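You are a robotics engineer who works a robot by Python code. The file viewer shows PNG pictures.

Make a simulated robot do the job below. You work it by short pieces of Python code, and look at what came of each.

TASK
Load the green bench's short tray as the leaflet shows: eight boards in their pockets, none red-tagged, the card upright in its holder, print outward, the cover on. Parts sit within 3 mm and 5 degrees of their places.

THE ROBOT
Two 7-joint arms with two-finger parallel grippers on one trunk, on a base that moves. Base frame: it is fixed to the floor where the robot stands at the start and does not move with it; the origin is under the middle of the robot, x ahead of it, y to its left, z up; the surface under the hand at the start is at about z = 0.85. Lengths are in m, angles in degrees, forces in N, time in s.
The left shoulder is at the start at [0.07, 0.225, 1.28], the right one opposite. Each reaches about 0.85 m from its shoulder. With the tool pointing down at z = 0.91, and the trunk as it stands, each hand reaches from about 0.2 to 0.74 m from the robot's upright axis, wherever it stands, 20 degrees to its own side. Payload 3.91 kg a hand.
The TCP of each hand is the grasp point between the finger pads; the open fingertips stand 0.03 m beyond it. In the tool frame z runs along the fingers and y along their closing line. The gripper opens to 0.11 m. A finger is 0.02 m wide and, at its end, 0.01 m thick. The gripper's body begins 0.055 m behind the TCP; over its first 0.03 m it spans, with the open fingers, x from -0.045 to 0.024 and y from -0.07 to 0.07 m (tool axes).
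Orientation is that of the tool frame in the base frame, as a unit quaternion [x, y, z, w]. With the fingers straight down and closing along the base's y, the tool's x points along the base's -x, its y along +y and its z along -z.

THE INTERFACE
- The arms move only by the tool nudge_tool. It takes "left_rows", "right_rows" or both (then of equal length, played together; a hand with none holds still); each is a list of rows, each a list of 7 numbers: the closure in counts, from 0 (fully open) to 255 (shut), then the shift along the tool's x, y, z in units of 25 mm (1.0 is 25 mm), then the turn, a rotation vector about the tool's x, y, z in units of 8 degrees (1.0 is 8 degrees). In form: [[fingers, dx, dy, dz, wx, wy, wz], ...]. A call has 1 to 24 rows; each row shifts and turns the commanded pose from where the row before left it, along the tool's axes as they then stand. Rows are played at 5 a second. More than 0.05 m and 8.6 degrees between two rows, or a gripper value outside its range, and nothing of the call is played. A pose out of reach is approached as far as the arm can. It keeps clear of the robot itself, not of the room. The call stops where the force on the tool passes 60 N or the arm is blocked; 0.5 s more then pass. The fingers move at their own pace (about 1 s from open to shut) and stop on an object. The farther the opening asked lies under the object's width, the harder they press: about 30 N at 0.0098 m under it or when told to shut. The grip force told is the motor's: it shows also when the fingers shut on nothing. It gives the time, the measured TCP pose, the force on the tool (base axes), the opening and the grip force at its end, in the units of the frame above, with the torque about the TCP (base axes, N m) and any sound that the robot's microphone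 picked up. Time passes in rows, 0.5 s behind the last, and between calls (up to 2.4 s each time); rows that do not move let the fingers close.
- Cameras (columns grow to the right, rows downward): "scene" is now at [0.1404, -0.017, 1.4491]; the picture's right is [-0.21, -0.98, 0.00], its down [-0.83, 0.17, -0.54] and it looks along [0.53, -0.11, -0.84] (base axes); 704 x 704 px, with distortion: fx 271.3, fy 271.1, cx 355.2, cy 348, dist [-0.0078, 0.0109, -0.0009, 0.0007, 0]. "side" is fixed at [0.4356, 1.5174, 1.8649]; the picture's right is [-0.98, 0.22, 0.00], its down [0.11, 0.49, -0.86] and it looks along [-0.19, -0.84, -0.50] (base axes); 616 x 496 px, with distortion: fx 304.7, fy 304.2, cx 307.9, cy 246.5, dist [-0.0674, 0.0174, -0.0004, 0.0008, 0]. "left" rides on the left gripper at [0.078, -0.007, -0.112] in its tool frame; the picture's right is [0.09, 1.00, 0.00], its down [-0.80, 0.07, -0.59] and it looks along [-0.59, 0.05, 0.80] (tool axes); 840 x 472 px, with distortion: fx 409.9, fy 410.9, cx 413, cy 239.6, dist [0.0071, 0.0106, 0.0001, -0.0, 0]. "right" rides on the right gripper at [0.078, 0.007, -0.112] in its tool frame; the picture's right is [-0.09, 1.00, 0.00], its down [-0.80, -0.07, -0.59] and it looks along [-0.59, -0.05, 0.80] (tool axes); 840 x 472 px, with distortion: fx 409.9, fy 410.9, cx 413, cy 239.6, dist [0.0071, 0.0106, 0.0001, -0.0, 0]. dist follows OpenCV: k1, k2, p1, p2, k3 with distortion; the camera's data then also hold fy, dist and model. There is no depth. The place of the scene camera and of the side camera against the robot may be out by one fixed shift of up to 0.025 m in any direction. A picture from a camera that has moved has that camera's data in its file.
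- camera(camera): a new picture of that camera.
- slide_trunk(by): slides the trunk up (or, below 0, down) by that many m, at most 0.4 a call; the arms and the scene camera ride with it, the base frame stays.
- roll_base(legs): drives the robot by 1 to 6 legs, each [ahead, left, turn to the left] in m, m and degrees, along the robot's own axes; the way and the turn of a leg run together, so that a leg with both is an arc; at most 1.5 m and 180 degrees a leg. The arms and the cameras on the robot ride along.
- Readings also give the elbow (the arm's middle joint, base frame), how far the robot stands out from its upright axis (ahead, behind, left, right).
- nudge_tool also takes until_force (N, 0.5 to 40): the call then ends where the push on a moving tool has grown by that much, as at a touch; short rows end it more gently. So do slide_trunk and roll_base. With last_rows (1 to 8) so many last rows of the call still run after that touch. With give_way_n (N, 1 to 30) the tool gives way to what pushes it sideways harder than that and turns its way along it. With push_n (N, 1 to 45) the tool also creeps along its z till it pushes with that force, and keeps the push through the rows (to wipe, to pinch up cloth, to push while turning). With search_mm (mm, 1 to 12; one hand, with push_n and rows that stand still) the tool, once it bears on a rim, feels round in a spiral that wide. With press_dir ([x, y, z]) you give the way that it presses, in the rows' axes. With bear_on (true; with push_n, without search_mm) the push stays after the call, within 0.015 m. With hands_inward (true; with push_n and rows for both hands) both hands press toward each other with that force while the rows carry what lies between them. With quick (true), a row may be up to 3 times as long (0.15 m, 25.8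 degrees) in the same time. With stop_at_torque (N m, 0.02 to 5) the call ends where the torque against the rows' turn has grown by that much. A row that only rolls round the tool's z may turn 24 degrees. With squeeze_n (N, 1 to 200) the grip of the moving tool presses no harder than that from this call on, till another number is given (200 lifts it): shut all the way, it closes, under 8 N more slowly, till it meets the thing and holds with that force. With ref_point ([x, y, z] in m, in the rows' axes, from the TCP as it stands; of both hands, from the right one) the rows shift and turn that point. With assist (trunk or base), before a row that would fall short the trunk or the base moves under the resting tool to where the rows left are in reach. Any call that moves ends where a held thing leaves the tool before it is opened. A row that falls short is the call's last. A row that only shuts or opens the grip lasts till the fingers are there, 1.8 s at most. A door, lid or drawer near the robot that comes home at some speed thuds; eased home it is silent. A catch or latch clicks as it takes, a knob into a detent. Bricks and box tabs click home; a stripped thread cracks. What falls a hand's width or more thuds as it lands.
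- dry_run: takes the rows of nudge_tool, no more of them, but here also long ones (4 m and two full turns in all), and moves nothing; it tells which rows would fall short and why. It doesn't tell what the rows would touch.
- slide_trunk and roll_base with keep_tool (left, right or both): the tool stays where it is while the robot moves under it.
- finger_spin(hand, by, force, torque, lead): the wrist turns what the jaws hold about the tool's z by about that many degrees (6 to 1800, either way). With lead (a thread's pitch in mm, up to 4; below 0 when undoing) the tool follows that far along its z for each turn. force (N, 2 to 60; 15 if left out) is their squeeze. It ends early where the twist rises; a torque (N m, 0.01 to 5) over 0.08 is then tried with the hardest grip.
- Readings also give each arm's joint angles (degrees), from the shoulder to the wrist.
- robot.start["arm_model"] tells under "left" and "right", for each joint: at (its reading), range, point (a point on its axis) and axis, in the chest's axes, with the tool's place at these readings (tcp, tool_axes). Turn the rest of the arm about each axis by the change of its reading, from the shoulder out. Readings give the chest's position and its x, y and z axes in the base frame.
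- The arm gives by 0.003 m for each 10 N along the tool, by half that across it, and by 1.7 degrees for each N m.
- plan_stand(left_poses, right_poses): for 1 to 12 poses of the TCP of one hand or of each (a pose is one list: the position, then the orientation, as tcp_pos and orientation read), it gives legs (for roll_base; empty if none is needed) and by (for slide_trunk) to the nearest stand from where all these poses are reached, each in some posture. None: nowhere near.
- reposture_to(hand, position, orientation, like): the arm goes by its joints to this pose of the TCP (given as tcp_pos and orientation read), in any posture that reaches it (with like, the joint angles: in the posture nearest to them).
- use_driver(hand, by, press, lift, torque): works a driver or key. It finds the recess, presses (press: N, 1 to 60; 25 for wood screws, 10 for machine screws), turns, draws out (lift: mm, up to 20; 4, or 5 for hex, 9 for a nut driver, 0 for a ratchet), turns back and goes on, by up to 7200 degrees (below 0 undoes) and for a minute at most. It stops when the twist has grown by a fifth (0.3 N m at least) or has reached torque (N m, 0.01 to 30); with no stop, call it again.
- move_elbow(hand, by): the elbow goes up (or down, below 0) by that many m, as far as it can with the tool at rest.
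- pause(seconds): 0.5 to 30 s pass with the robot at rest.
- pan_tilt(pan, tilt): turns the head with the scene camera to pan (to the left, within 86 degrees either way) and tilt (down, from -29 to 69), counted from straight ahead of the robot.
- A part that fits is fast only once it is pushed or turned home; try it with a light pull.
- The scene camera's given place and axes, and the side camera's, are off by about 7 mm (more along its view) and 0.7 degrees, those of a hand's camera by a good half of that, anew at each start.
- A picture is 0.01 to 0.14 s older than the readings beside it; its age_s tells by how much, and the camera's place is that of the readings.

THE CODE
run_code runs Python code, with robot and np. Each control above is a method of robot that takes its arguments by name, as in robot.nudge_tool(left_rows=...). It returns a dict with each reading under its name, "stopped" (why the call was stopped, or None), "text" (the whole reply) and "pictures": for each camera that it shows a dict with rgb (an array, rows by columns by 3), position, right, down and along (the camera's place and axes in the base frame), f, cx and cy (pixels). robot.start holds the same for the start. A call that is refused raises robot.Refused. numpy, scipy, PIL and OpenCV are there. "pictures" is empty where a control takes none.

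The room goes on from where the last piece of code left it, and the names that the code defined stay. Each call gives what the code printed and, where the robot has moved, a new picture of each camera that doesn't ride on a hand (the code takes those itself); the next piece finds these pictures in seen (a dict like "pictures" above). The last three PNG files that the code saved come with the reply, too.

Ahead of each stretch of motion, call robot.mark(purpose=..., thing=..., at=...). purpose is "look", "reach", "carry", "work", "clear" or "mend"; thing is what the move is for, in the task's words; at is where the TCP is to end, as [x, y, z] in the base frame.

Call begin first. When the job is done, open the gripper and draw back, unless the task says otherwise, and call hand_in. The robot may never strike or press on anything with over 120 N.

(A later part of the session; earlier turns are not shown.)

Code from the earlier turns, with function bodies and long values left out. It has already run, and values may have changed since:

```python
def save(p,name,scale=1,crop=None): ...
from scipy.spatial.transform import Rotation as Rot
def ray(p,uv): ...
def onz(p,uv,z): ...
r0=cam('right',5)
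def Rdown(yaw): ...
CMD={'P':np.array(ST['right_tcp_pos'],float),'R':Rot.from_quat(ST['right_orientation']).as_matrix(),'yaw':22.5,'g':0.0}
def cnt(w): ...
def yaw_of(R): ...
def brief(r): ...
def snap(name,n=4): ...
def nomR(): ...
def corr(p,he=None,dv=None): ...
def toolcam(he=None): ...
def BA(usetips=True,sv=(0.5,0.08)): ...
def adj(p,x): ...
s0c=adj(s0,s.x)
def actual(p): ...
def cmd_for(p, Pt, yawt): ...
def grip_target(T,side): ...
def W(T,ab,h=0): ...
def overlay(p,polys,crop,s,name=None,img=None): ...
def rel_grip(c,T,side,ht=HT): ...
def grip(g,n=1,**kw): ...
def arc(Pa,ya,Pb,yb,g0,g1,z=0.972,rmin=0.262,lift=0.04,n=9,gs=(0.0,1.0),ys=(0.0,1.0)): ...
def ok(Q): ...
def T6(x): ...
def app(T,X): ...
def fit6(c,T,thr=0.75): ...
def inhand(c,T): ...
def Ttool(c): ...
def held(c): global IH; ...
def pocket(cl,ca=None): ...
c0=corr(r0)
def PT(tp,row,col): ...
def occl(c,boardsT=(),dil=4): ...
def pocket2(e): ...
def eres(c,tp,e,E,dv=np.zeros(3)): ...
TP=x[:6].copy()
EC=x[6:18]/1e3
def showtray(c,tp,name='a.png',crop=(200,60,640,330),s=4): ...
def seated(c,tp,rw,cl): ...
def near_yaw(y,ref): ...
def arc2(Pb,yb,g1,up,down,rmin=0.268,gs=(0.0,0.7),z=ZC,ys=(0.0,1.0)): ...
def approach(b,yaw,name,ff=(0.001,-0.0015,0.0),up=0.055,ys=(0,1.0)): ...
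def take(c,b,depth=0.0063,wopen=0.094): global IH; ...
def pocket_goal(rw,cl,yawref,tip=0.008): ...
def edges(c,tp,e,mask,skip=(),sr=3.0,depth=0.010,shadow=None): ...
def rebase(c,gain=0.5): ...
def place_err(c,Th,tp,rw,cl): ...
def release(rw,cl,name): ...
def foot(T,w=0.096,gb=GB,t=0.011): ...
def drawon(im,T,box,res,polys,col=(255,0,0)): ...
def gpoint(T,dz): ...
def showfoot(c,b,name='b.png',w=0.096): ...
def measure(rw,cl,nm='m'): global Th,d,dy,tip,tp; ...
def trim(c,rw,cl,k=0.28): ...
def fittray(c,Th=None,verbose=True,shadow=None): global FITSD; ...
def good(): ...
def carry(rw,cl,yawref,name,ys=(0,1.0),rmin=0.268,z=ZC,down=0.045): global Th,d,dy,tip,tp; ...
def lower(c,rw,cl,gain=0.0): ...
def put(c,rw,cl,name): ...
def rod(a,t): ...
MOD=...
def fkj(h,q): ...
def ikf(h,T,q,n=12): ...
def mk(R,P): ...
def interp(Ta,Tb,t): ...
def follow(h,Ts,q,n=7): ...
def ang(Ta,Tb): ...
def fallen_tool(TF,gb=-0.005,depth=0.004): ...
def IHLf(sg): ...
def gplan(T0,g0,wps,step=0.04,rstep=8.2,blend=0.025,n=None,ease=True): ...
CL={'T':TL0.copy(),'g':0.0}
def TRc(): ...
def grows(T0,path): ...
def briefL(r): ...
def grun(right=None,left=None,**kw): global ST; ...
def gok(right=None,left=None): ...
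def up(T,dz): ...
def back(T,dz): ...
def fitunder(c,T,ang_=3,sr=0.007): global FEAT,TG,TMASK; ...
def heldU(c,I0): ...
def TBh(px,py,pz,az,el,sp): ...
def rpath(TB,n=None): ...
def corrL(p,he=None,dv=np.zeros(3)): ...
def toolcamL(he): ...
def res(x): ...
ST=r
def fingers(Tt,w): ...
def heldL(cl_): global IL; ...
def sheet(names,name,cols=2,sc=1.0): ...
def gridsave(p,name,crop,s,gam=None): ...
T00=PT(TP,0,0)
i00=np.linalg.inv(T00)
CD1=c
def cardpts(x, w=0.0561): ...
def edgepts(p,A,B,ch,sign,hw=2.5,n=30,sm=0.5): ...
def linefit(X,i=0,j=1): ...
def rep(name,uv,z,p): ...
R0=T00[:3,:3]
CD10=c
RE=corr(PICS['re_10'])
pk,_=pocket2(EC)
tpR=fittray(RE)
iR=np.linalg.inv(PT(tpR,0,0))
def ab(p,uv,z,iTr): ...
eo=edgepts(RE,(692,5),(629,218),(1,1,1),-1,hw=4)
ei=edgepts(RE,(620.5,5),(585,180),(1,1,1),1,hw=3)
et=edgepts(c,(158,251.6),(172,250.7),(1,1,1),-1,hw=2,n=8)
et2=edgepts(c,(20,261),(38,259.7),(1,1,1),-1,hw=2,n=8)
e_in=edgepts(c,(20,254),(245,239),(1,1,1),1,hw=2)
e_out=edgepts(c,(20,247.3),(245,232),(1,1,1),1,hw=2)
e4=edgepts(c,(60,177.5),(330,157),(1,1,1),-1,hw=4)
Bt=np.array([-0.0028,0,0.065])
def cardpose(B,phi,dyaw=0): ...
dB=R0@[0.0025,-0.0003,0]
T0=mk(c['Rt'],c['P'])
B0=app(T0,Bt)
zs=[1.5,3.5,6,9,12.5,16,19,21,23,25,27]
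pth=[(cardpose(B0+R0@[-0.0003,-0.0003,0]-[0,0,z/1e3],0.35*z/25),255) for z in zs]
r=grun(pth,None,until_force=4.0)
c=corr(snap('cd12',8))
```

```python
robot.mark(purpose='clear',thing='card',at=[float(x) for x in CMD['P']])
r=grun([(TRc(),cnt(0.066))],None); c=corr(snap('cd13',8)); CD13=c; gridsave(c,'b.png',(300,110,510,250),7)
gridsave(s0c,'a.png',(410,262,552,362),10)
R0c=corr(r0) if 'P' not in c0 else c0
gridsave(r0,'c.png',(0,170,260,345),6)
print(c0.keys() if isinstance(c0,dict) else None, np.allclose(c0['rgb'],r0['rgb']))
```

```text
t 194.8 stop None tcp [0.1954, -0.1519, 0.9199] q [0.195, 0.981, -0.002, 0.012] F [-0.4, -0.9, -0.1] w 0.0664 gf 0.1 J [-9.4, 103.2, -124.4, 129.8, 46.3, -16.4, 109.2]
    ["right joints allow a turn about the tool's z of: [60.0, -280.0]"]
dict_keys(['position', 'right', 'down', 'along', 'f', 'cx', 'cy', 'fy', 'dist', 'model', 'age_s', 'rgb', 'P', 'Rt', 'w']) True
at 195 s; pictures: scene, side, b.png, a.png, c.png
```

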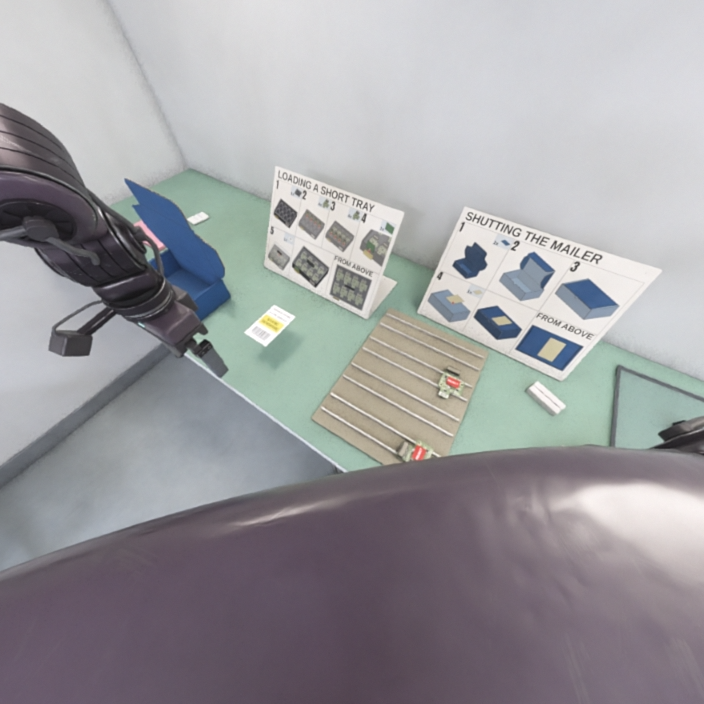

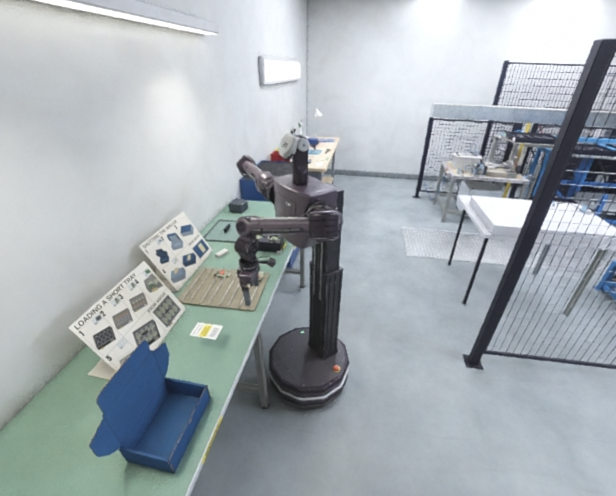

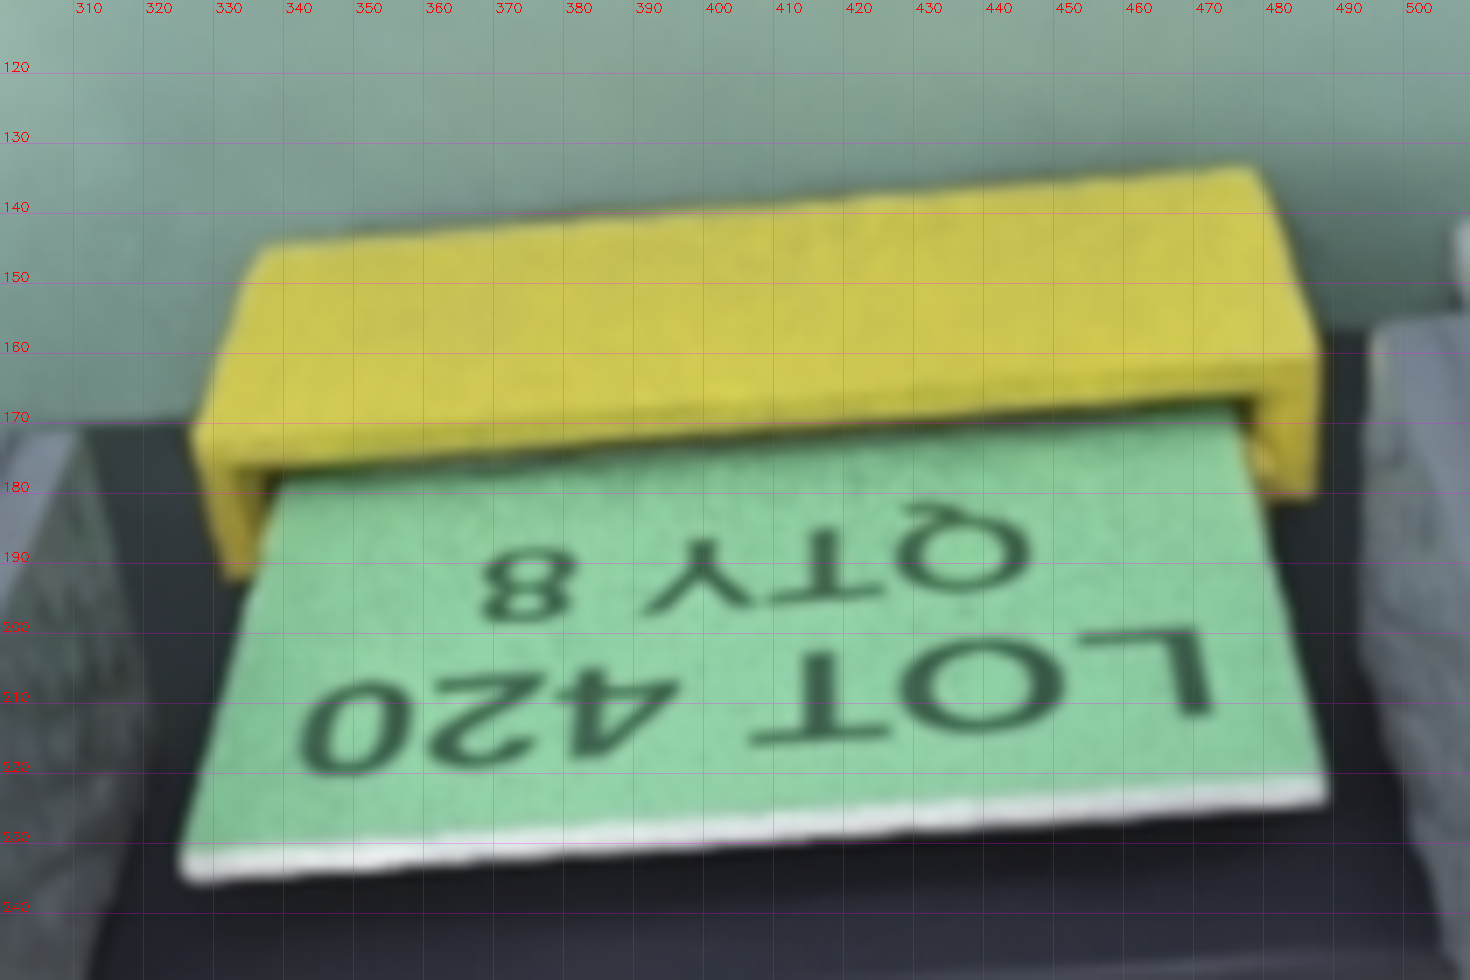

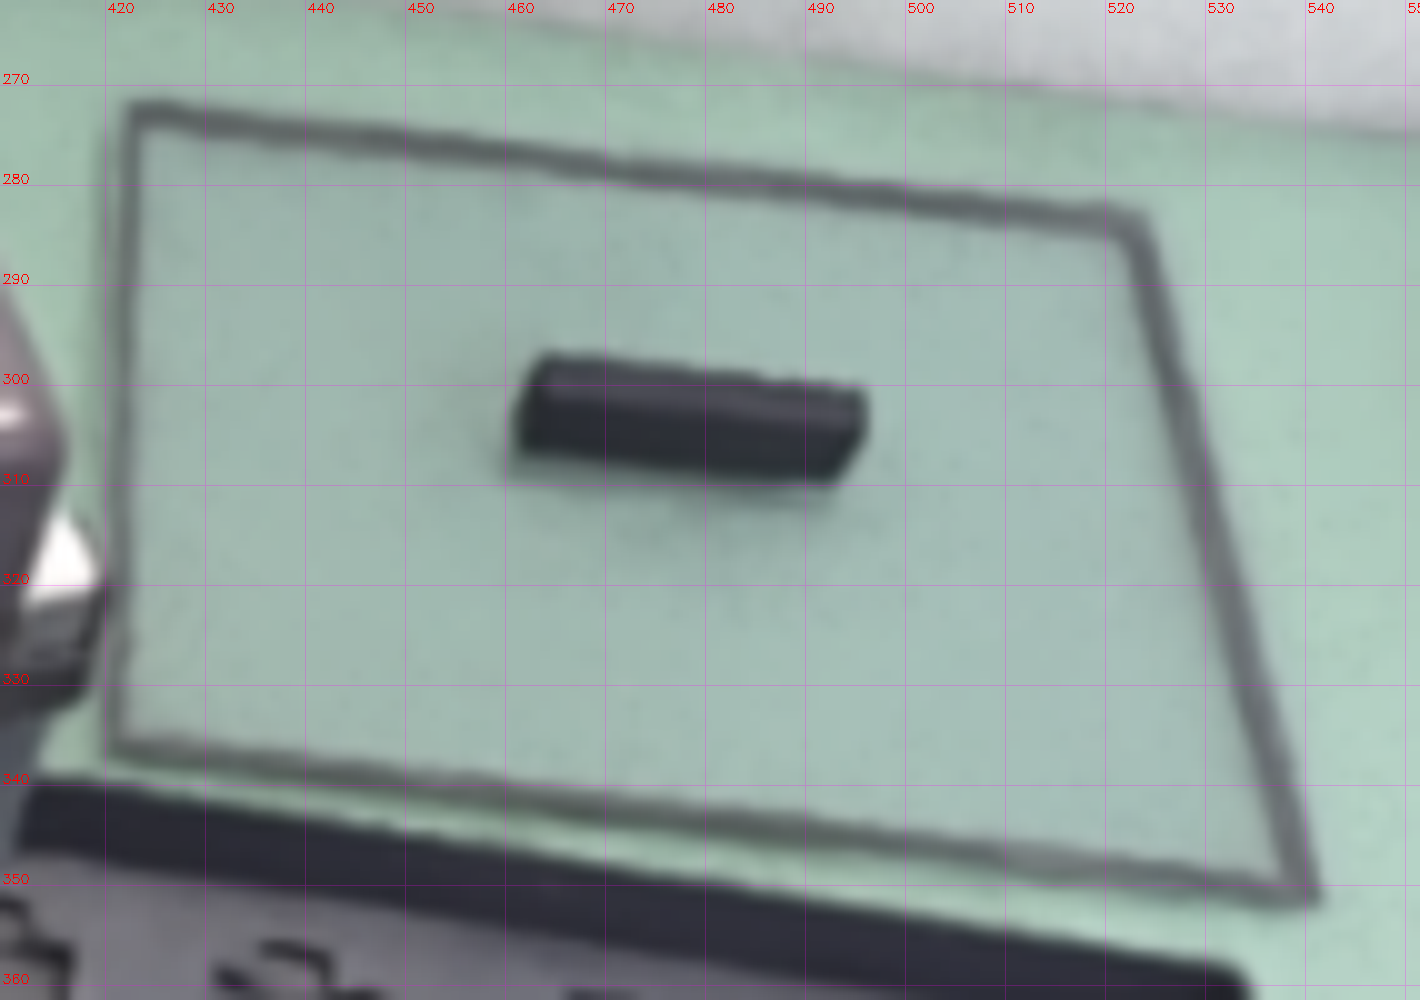

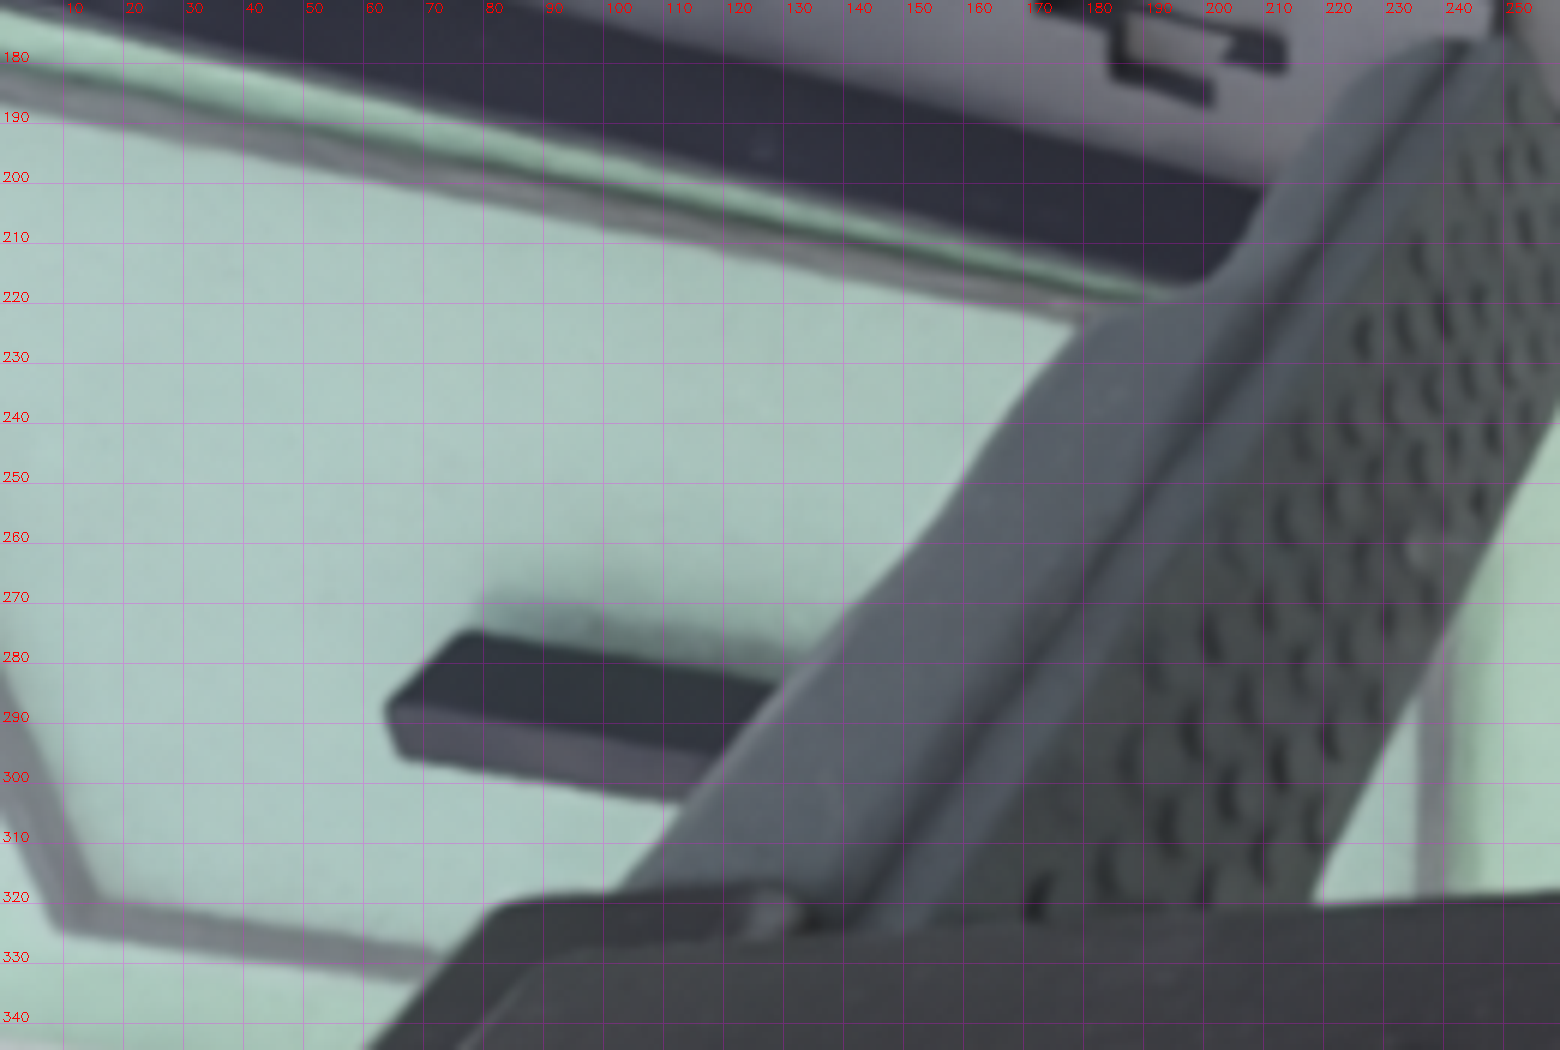

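```python
gridsave(CD1,'a.png',(60,170,240,290),8)
gridsave(CD1,'b.png',(0,0,200,140),7,0.6)
for z in (0.846,0.85,0.854):
    X=onz(s0c,[(422,271.7),(524,282.3),(541.7,352),(419.8,337.7)],z); print(z,X[:,:2].round(4).tolist(),X.mean(0).round(4),[round(float(np.linalg.norm(X[i]-X[(i+1)%4])),4) for i in range(4)],np.degrees(np.arctan2(*((X[0]+X[1]-X[2]-X[3])[[1,0]]))).round(2),(np.degrees(np.arctan2(*((X[0]+X[3]-X[2]-X[1])[[1,0]])))-90).round(2))
for z in (0.875,0.88,0.885,0.89):
    X=onz(s0c,[(463,296.7),(496,300),(496.3,304.3),(463,301.3)],z); print(z,X.mean(0).round(4),[round(float(np.linalg.norm(X[i]-X[(i+1)%4])),4) for i in range(4)])
    Y=onz(c0,[(63.5,287),(66.3,296)],z); print('    r0',Y.round(4).tolist(),X[[2,1]].round(4).tolist())
print(onz(c0,(76.5,274.3),0.856),onz(s0c,[(493,309.7),(461,306.3)],0.856))
print(onz(CD1,(142.8,190),0.848), onz(c0,(9,324.5),0.856))
```

```text
0.846 [[0.7381, -0.3741], [0.6296, -0.6734], [0.3856, -0.5785], [0.4936, -0.2796]] [ 0.5617 -0.4764  0.846 ] [0.3184, 0.2619, 0.3178, 0.2622] -21.19 -19.9
0.85 [[0.734, -0.3716], [0.6262, -0.6689], [0.3838, -0.5747], [0.4911, -0.2777]] [ 0.5588 -0.4732  0.85  ] [0.3162, 0.2601, 0.3157, 0.2604] -21.19 -19.9
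0.854 [[0.7299, -0.3692], [0.6228, -0.6645], [0.382, -0.5708], [0.4886, -0.2759]] [ 0.5558 -0.4701  0.854 ] [0.3141, 0.2583, 0.3136, 0.2586] -21.19 -19.9
0.875 [ 0.5635 -0.4762  0.875 ] [0.0924, 0.0167, 0.0923, 0.0181]
    r0 [[0.543, -0.5136, 0.875], [0.5581, -0.5193, 0.875]] [[0.5411, -0.5164, 0.875], [0.5562, -0.5235, 0.875]]
0.88 [ 0.5596 -0.4721  0.88  ] [0.0916, 0.0165, 0.0915, 0.0179]
    r0 [[0.5388, -0.5075, 0.88], [0.5538, -0.5131, 0.88]] [[0.5374, -0.5119, 0.88], [0.5523, -0.519, 0.88]]
0.885 [ 0.5557 -0.468   0.885 ] [0.0908, 0.0164, 0.0907, 0.0177]
    r0 [[0.5347, -0.5013, 0.885], [0.5494, -0.5068, 0.885]] [[0.5337, -0.5074, 0.885], [0.5485, -0.5144, 0.885]]
0.89 [ 0.5518 -0.4639  0.89  ] [0.0899, 0.0163, 0.0898, 0.0176]
    r0 [[0.5305, -0.4952, 0.89], [0.5451, -0.5006, 0.89]] [[0.53, -0.503, 0.89], [0.5447, -0.5099, 0.89]]
[ 0.5392 -0.5079  0.856 ] [[ 0.5381 -0.5139  0.856 ]
 [ 0.5683 -0.429   0.856 ]]
[ 0.4961 -0.2803  0.848 ] [ 0.6201 -0.6522  0.856 ]
at 195 s; pictures: a.png, b.png
```

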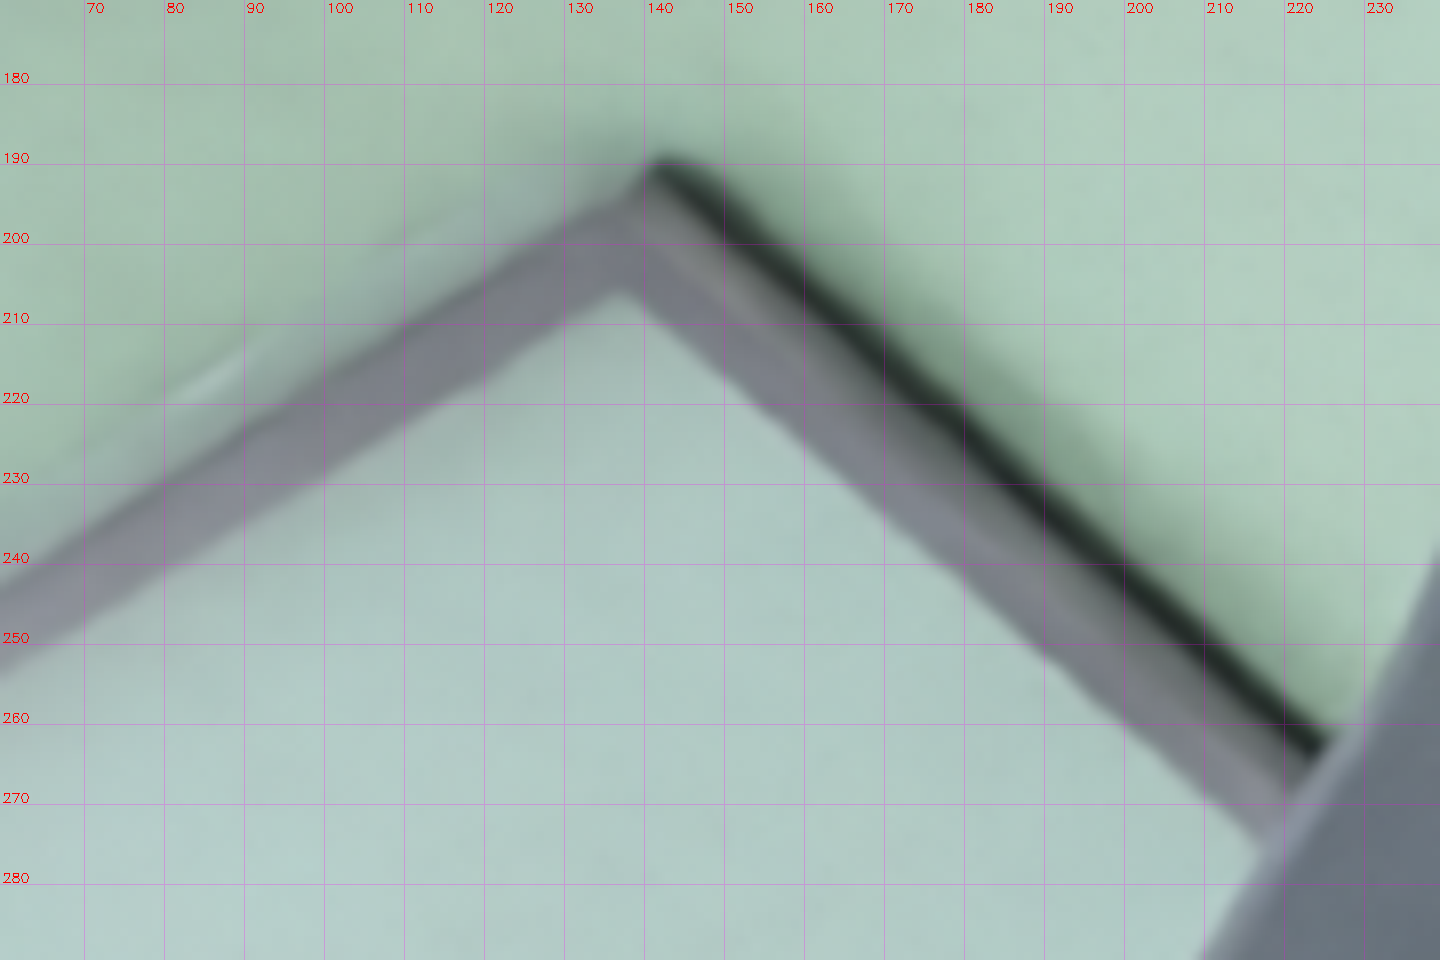

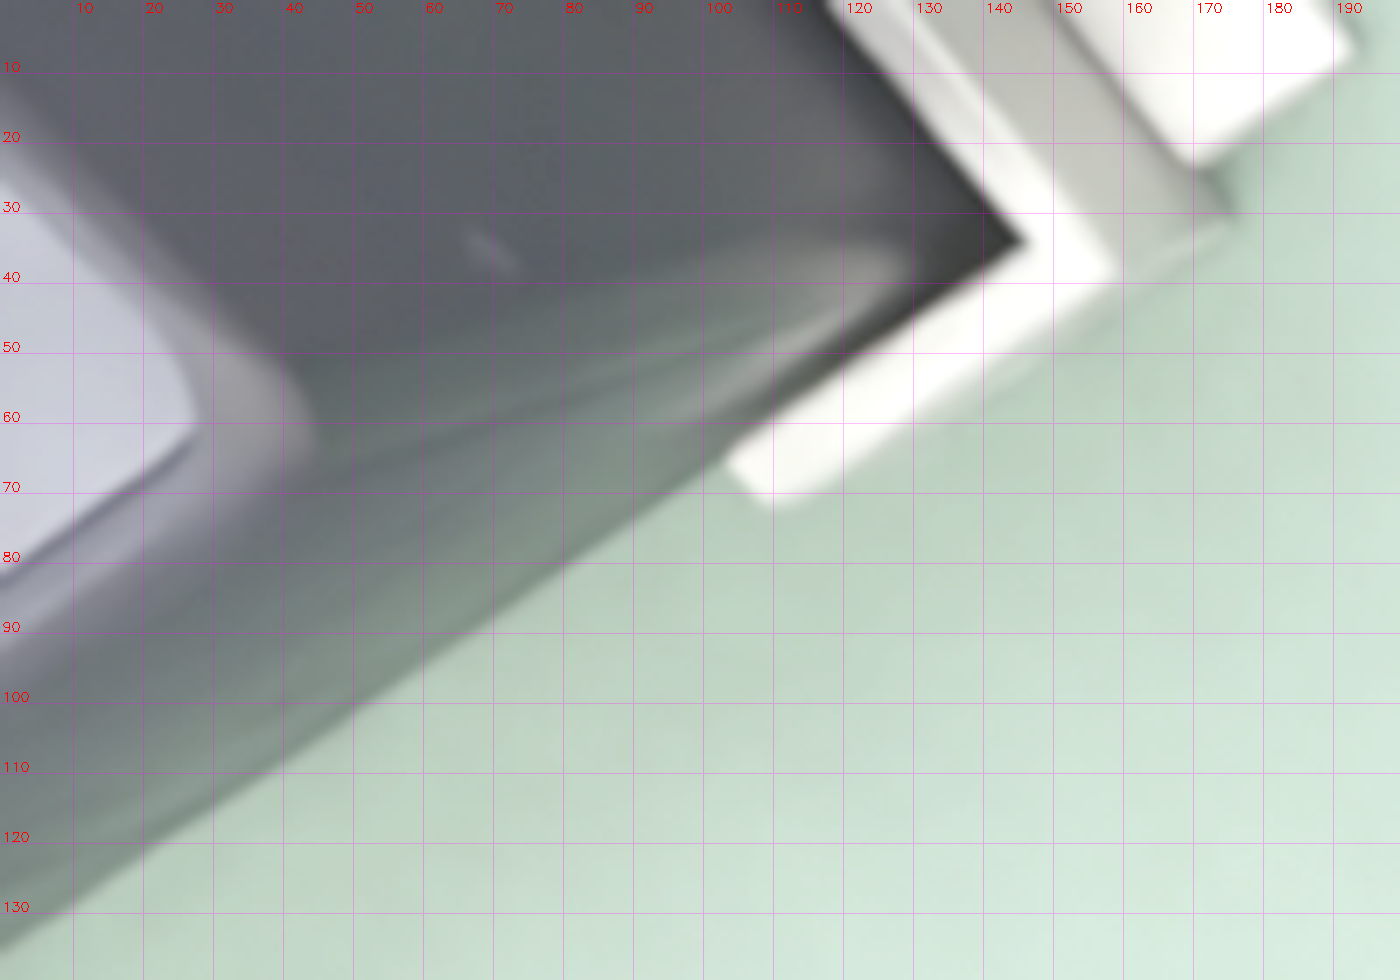

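```python
HC=np.array([0.559,-0.471,0.878]); yc=-360+69.3
def cover_path(zh=0.935,yc=yc):
    T0=TRc(); A=T0.copy(); A[:3,3]+=R0@[-0.002,0,0.048]
    A2=mk(Rdown(CMD['yaw']+12),app(T00,[-0.20,-0.045,0.975-0.8866]))
    B=mk(Rdown(yc-8),[HC[0]-0.04,HC[1]+0.04,0.97]); H=mk(Rdown(yc),[HC[0],HC[1],zh])
    return gplan(T0,CMD['g'],[(A,CMD['g']),(A2,CMD['g']),(B,cnt(0.036)),(H,cnt(0.036))],step=0.038,rstep=8,blend=0.016)
pth=cover_path(); print(CMD['yaw']); gok(pth)
Hg=mk(Rdown(yc),[HC[0],HC[1],0.89])
gok(pth+[(Hg,0)])
print(np.array([np.r_[app(i00,T[:3,3]),yaw_of(T[:3,:3])] for T,g in pth]).round(3))
print(robot.plan_stand(right_poses=[list(map(float,np.r_[T[:3,3],Rot.from_matrix(T[:3,:3]).as_quat()])) for T in (Hg,up(Hg,0.09),mk(Rdown(67.2),[0.2925,-0.287,0.96]))])['text'])
```

```text
-382.599277999473
17 rows: every row is in reach
18 rows: right hand would fall short: row 18 (row 18: joint 1 at its end (1 is at the shoulder); short by 0.034 m and 0.0 degrees; another posture of the arm reaches the last pose; with assist the robot looks for a place from which the rows are in reach)
[[ -0.235  -0.029   0.054 -22.599]
 [ -0.229  -0.032   0.084 -20.252]
 [ -0.207  -0.042   0.088 -12.786]
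 [ -0.175  -0.053   0.088  -5.735]
 [ -0.141  -0.064   0.088   0.834]
 [ -0.107  -0.074   0.087   7.403]
 [ -0.073  -0.085   0.087  13.973]
 [ -0.039  -0.096   0.086  20.542]
 [ -0.005  -0.106   0.086  27.111]
 [  0.03   -0.117   0.085  33.68 ]
 [  0.064  -0.127   0.085  40.249]
 [  0.098  -0.138   0.084  46.818]
 [  0.132  -0.149   0.084  53.387]
 [  0.166  -0.159   0.083  59.924]
 [  0.196  -0.171   0.068  64.794]
 [  0.215  -0.179   0.055  67.798]
 [  0.225  -0.183   0.048  69.3  ]]
legs: [[0.0, -0.15, 0.0]]
by: 0.0
at 195 s; pictures: scene, side
```

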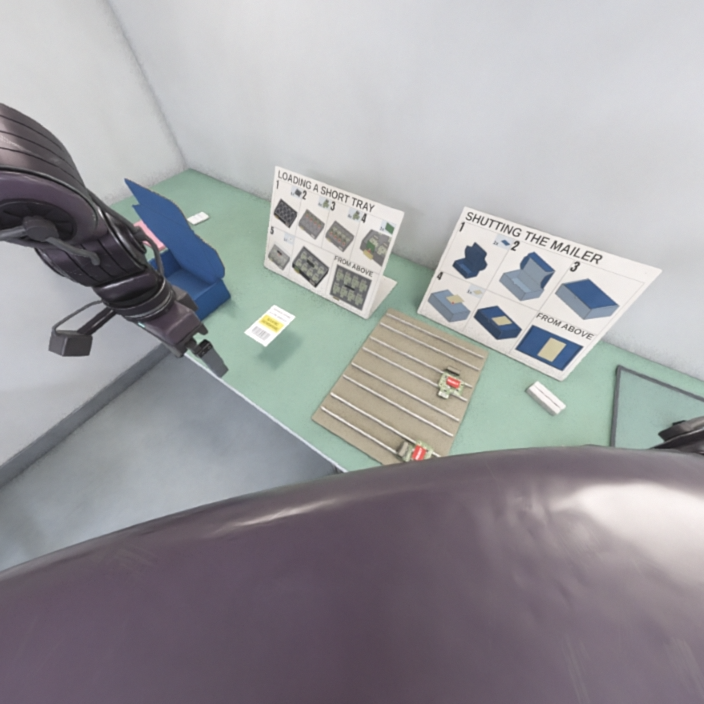

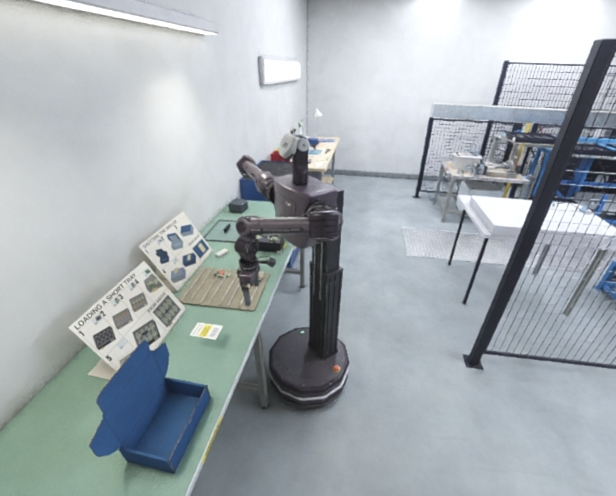

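```python
TCn=app(T00,[-0.092,-0.1165,0]); print(TCn)
q0=np.array(ST['right_joint angles']); print(MOD['right']['rg'].tolist())
def sim(off,label):
    off=np.array(off); T0=TRc(); A=T0.copy(); A[:3,3]+=R0@[-0.002,0,0.048]
    P=lambda x,y,z,yw: mk(Rdown(yw),np.array([x,y,z])+off)
    seq=[(A,100),(mk(Rdown(CMD['yaw']+12),app(T00,[-0.20,-0.045,0.975-0.8866])),100),(P(HC[0],HC[1],0.95,yc),100),(P(HC[0],HC[1],0.89,yc),100),(P(HC[0]-0.02,HC[1]+0.01,0.985,yc),100),(P(TCn[0],TCn[1],0.985,-292.8),100),(P(TCn[0],TCn[1],0.95,-292.8),100)]
    pth=[]; Tp=T0
    for (T,g),n in zip(seq,(1,1,9,3,3,5,1)):
        pth+=[(interp(Tp,T,(i+1)/n),g) for i in range(n)]; Tp=T
    print(label); gok(pth)
    q=q0.copy(); Ts=[T0]+[s[0] for s in seq]
    for k in range(len(seq)):
        q,mg,zm=follow('right',Ts[k:k+2],q,n=8)
        if k in (3,6): print('   ',q.round(0),round(mg,1))
sim([0,0,0.10],'trunk -0.10'); sim([0,0,0.15],'trunk -0.15')
ud=np.array([0.358,0.934,0])
sim(ud*0.08,'step 0.08'); sim(ud*0.12,'step 0.12')
```

```text
[ 0.2924 -0.2869  0.8866]
[[-66.0, 170.0], [-23.0, 147.0], [-147.0, 147.0], [2.0, 144.0], [-84.0, 84.0], [-115.0, 115.0], [-172.0, 172.0]]
trunk -0.10
23 rows: every row is in reach
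    [-33. 105. -64.  48.  13.  53.  60.] 32.7
    [ -26.  134. -110.  121.   41.   17.   42.] 5.3
trunk -0.15
23 rows: every row is in reach
    [-28. 111. -75.  51.  25.  55.  69.] 31.4
    [ -33.  139. -114.  123.   51.   23.   45.] 2.0
step 0.08
23 rows: every row is in reach
    [-59.  98. -15.  53. -22.  39.  37.] 7.4
    [  -6.  126. -100.  127.   14.   -0.   39.] 12.5
step 0.12
23 rows: every row is in reach
    [-46.  99. -22.  61. -25.  34.  38.] 19.6
    [ -2. 128. -96. 133.   7.  -5.  41.] 7.5
at 195 s; pictures: scene, side
```

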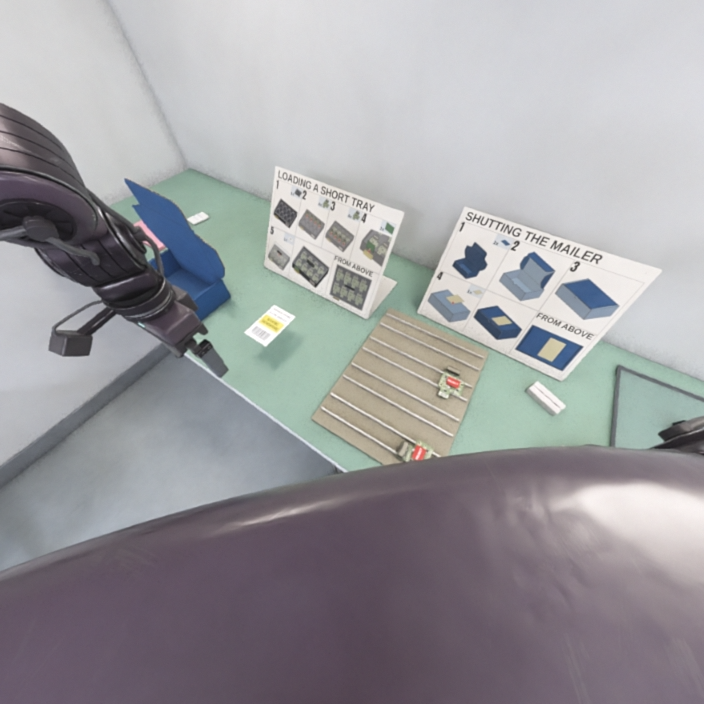

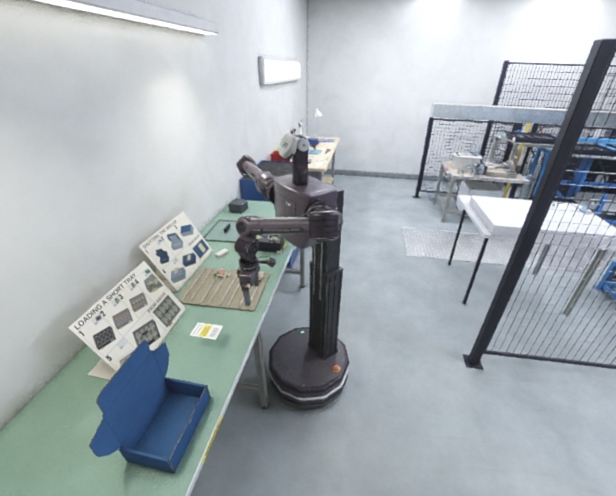

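```python
sdd=seen['side']; v=ray(sdd,(312,249)); t=(0.25-sdd['position'][1])/v[1]; print('chest low point',sdd['position']+t*v)
T0=TRc(); A=T0.copy(); A[:3,3]+=R0@[-0.002,0,0.048]
A2=mk(Rdown(CMD['yaw']+12),app(T00,[-0.20,-0.045,0.978-0.8866])); H=mk(Rdown(yc),[HC[0],HC[1],1.03])
pth=gplan(T0,CMD['g'],[(A,CMD['g']),(A2,CMD['g']),(H,cnt(0.036))],step=0.038,rstep=8,blend=0.016)
if gok(pth):
    robot.mark(purpose='reach',thing='cover',at=[float(HC[0]),float(HC[1]),0.892])
    r=grun(pth,None); c=corr(snap('cv1',8)); CV1=c; save(c,'a.png',2)
    print(c['P'],yaw_of(c['Rt']))
```

```text
chest low point [0.1271 0.25   1.089 ]
16 rows: every row is in reach
t 200.3 stop None tcp [0.566, -0.4692, 1.0326] q [-0.571, 0.821, -0.003, 0.001] F [0.3, 0.1, 0.7] w 0.0363 gf 0.1 J [-29.8, 110.3, -74.1, 51.3, 25.8, 53.5, 69.9]
    ["right joints allow a turn about the tool's z of: [180.0, -280.0]"]
[ 0.5664 -0.4692  1.0305] 69.60683798506264
at 200 s; pictures: scene, side, a.png
```

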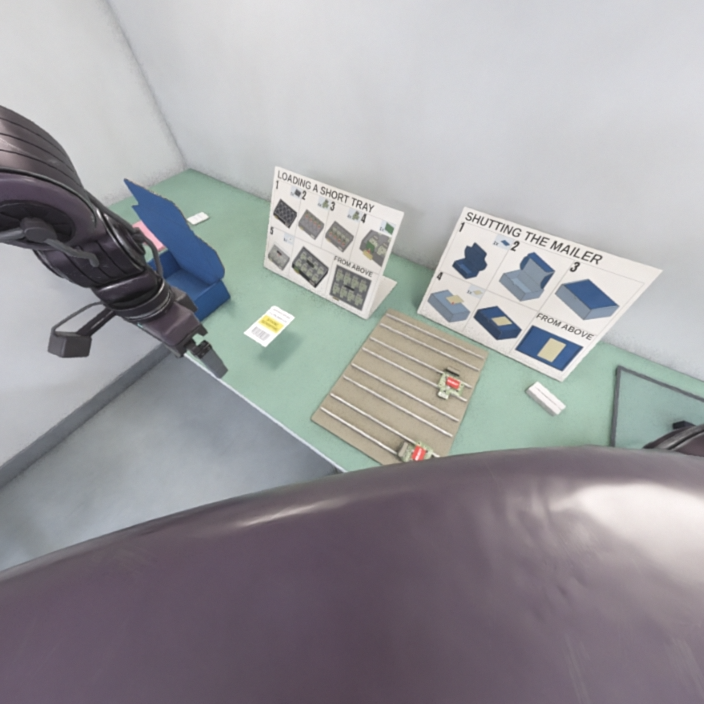

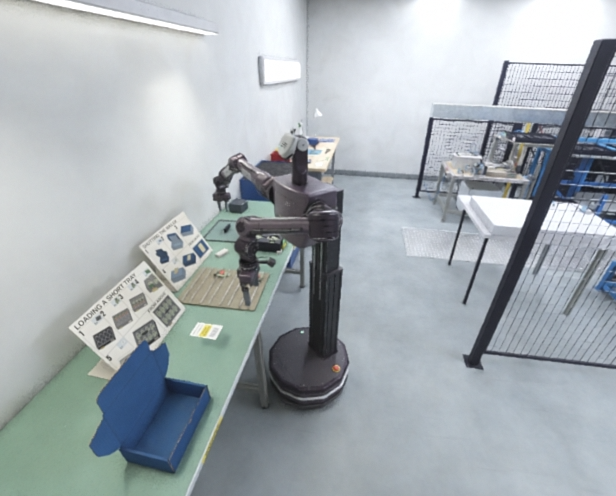

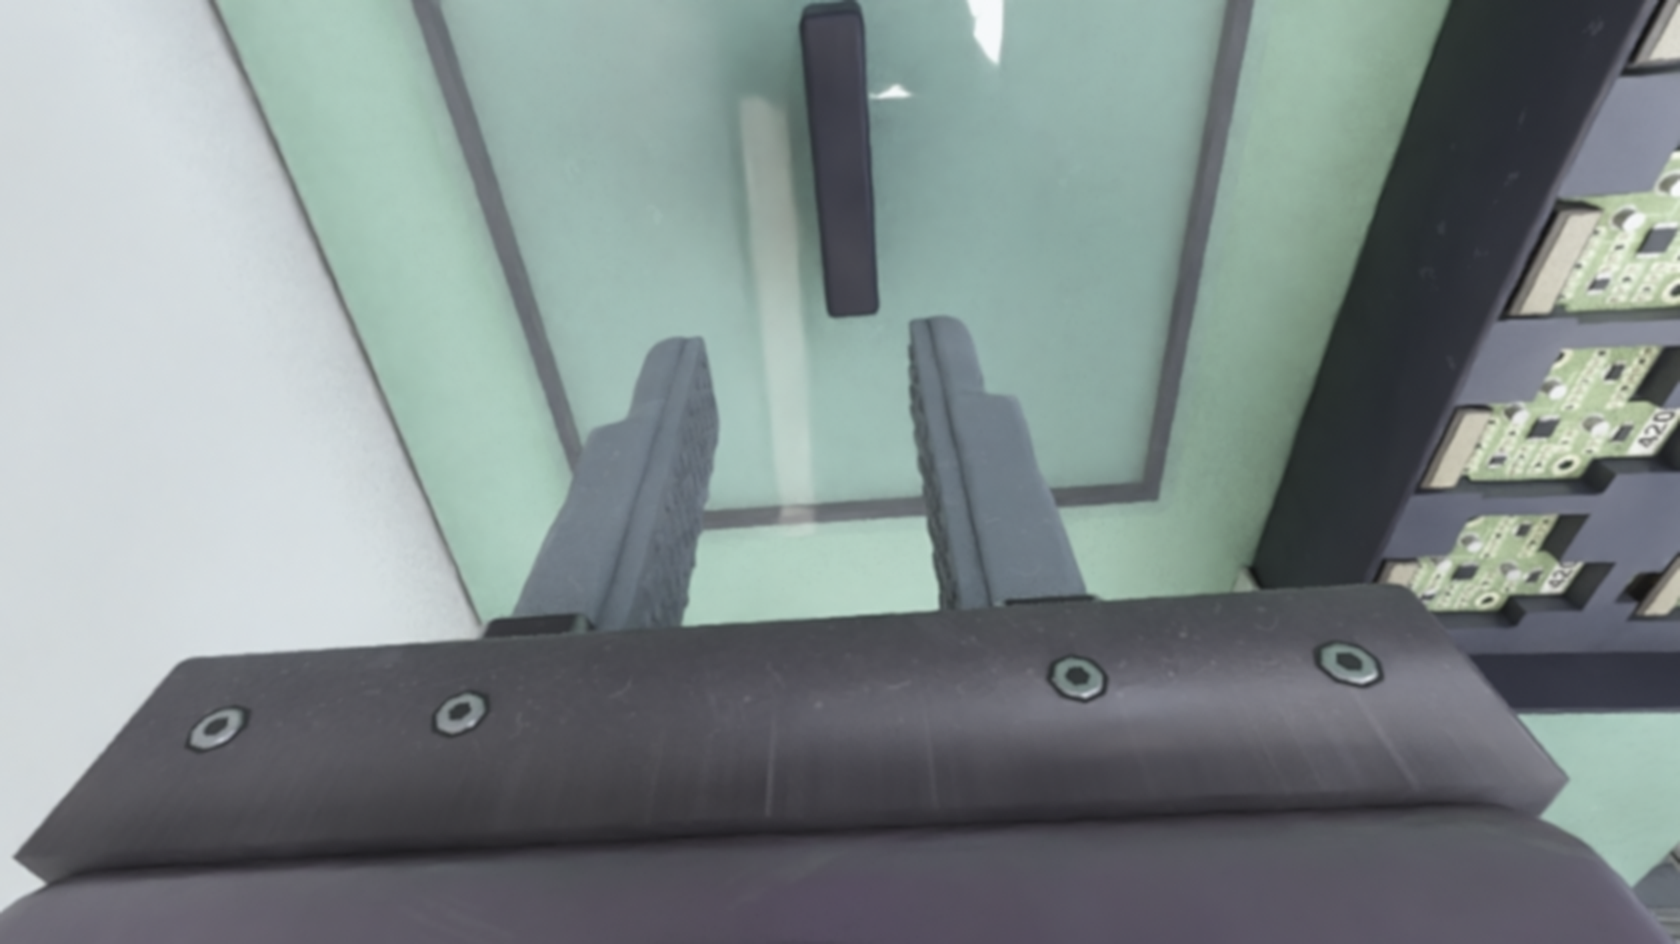

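```python
r=robot.slide_trunk(by=-0.10); ST=r; brief(r); briefL(r); print(r['chest position'])
CMD['P']=CMD['P']+[0,0,-0.10]; CL['T'][2,3]-=0.10
c=corr(snap('cv2',8)); CV2=c; save(c,'a.png',2); print(c['P'],yaw_of(c['Rt']))
gridsave(CV1,'b.png',(380,0,460,170),8)
gridsave(c,'c.png',(360,0,490,290),5)
```

```text
t 202.1 stop None tcp [0.5656, -0.4683, 0.9336] q [-0.571, 0.821, -0.002, 0.0] F [-0.7, -0.1, -1.0] w 0.0363 gf 0.1 J [-30.8, 110.3, -74.2, 50.8, 27.7, 53.6, 71.5]
   L tcp [0.4304, 0.5791, 1.0206] q [0.173, 0.985, 0.0, -0.003] F [0.1, 0.7, -0.7] w 0.1085 gf 0.1 J [125.3, 46.9, -120.8, 120.4, -75.0, 18.3, 117.0]
[0.1279, 0.2376, 1.2301]
[ 0.5663 -0.4695  0.9322] 69.47637306689377
at 202 s; pictures: scene, side, a.png, b.png, c.png
```

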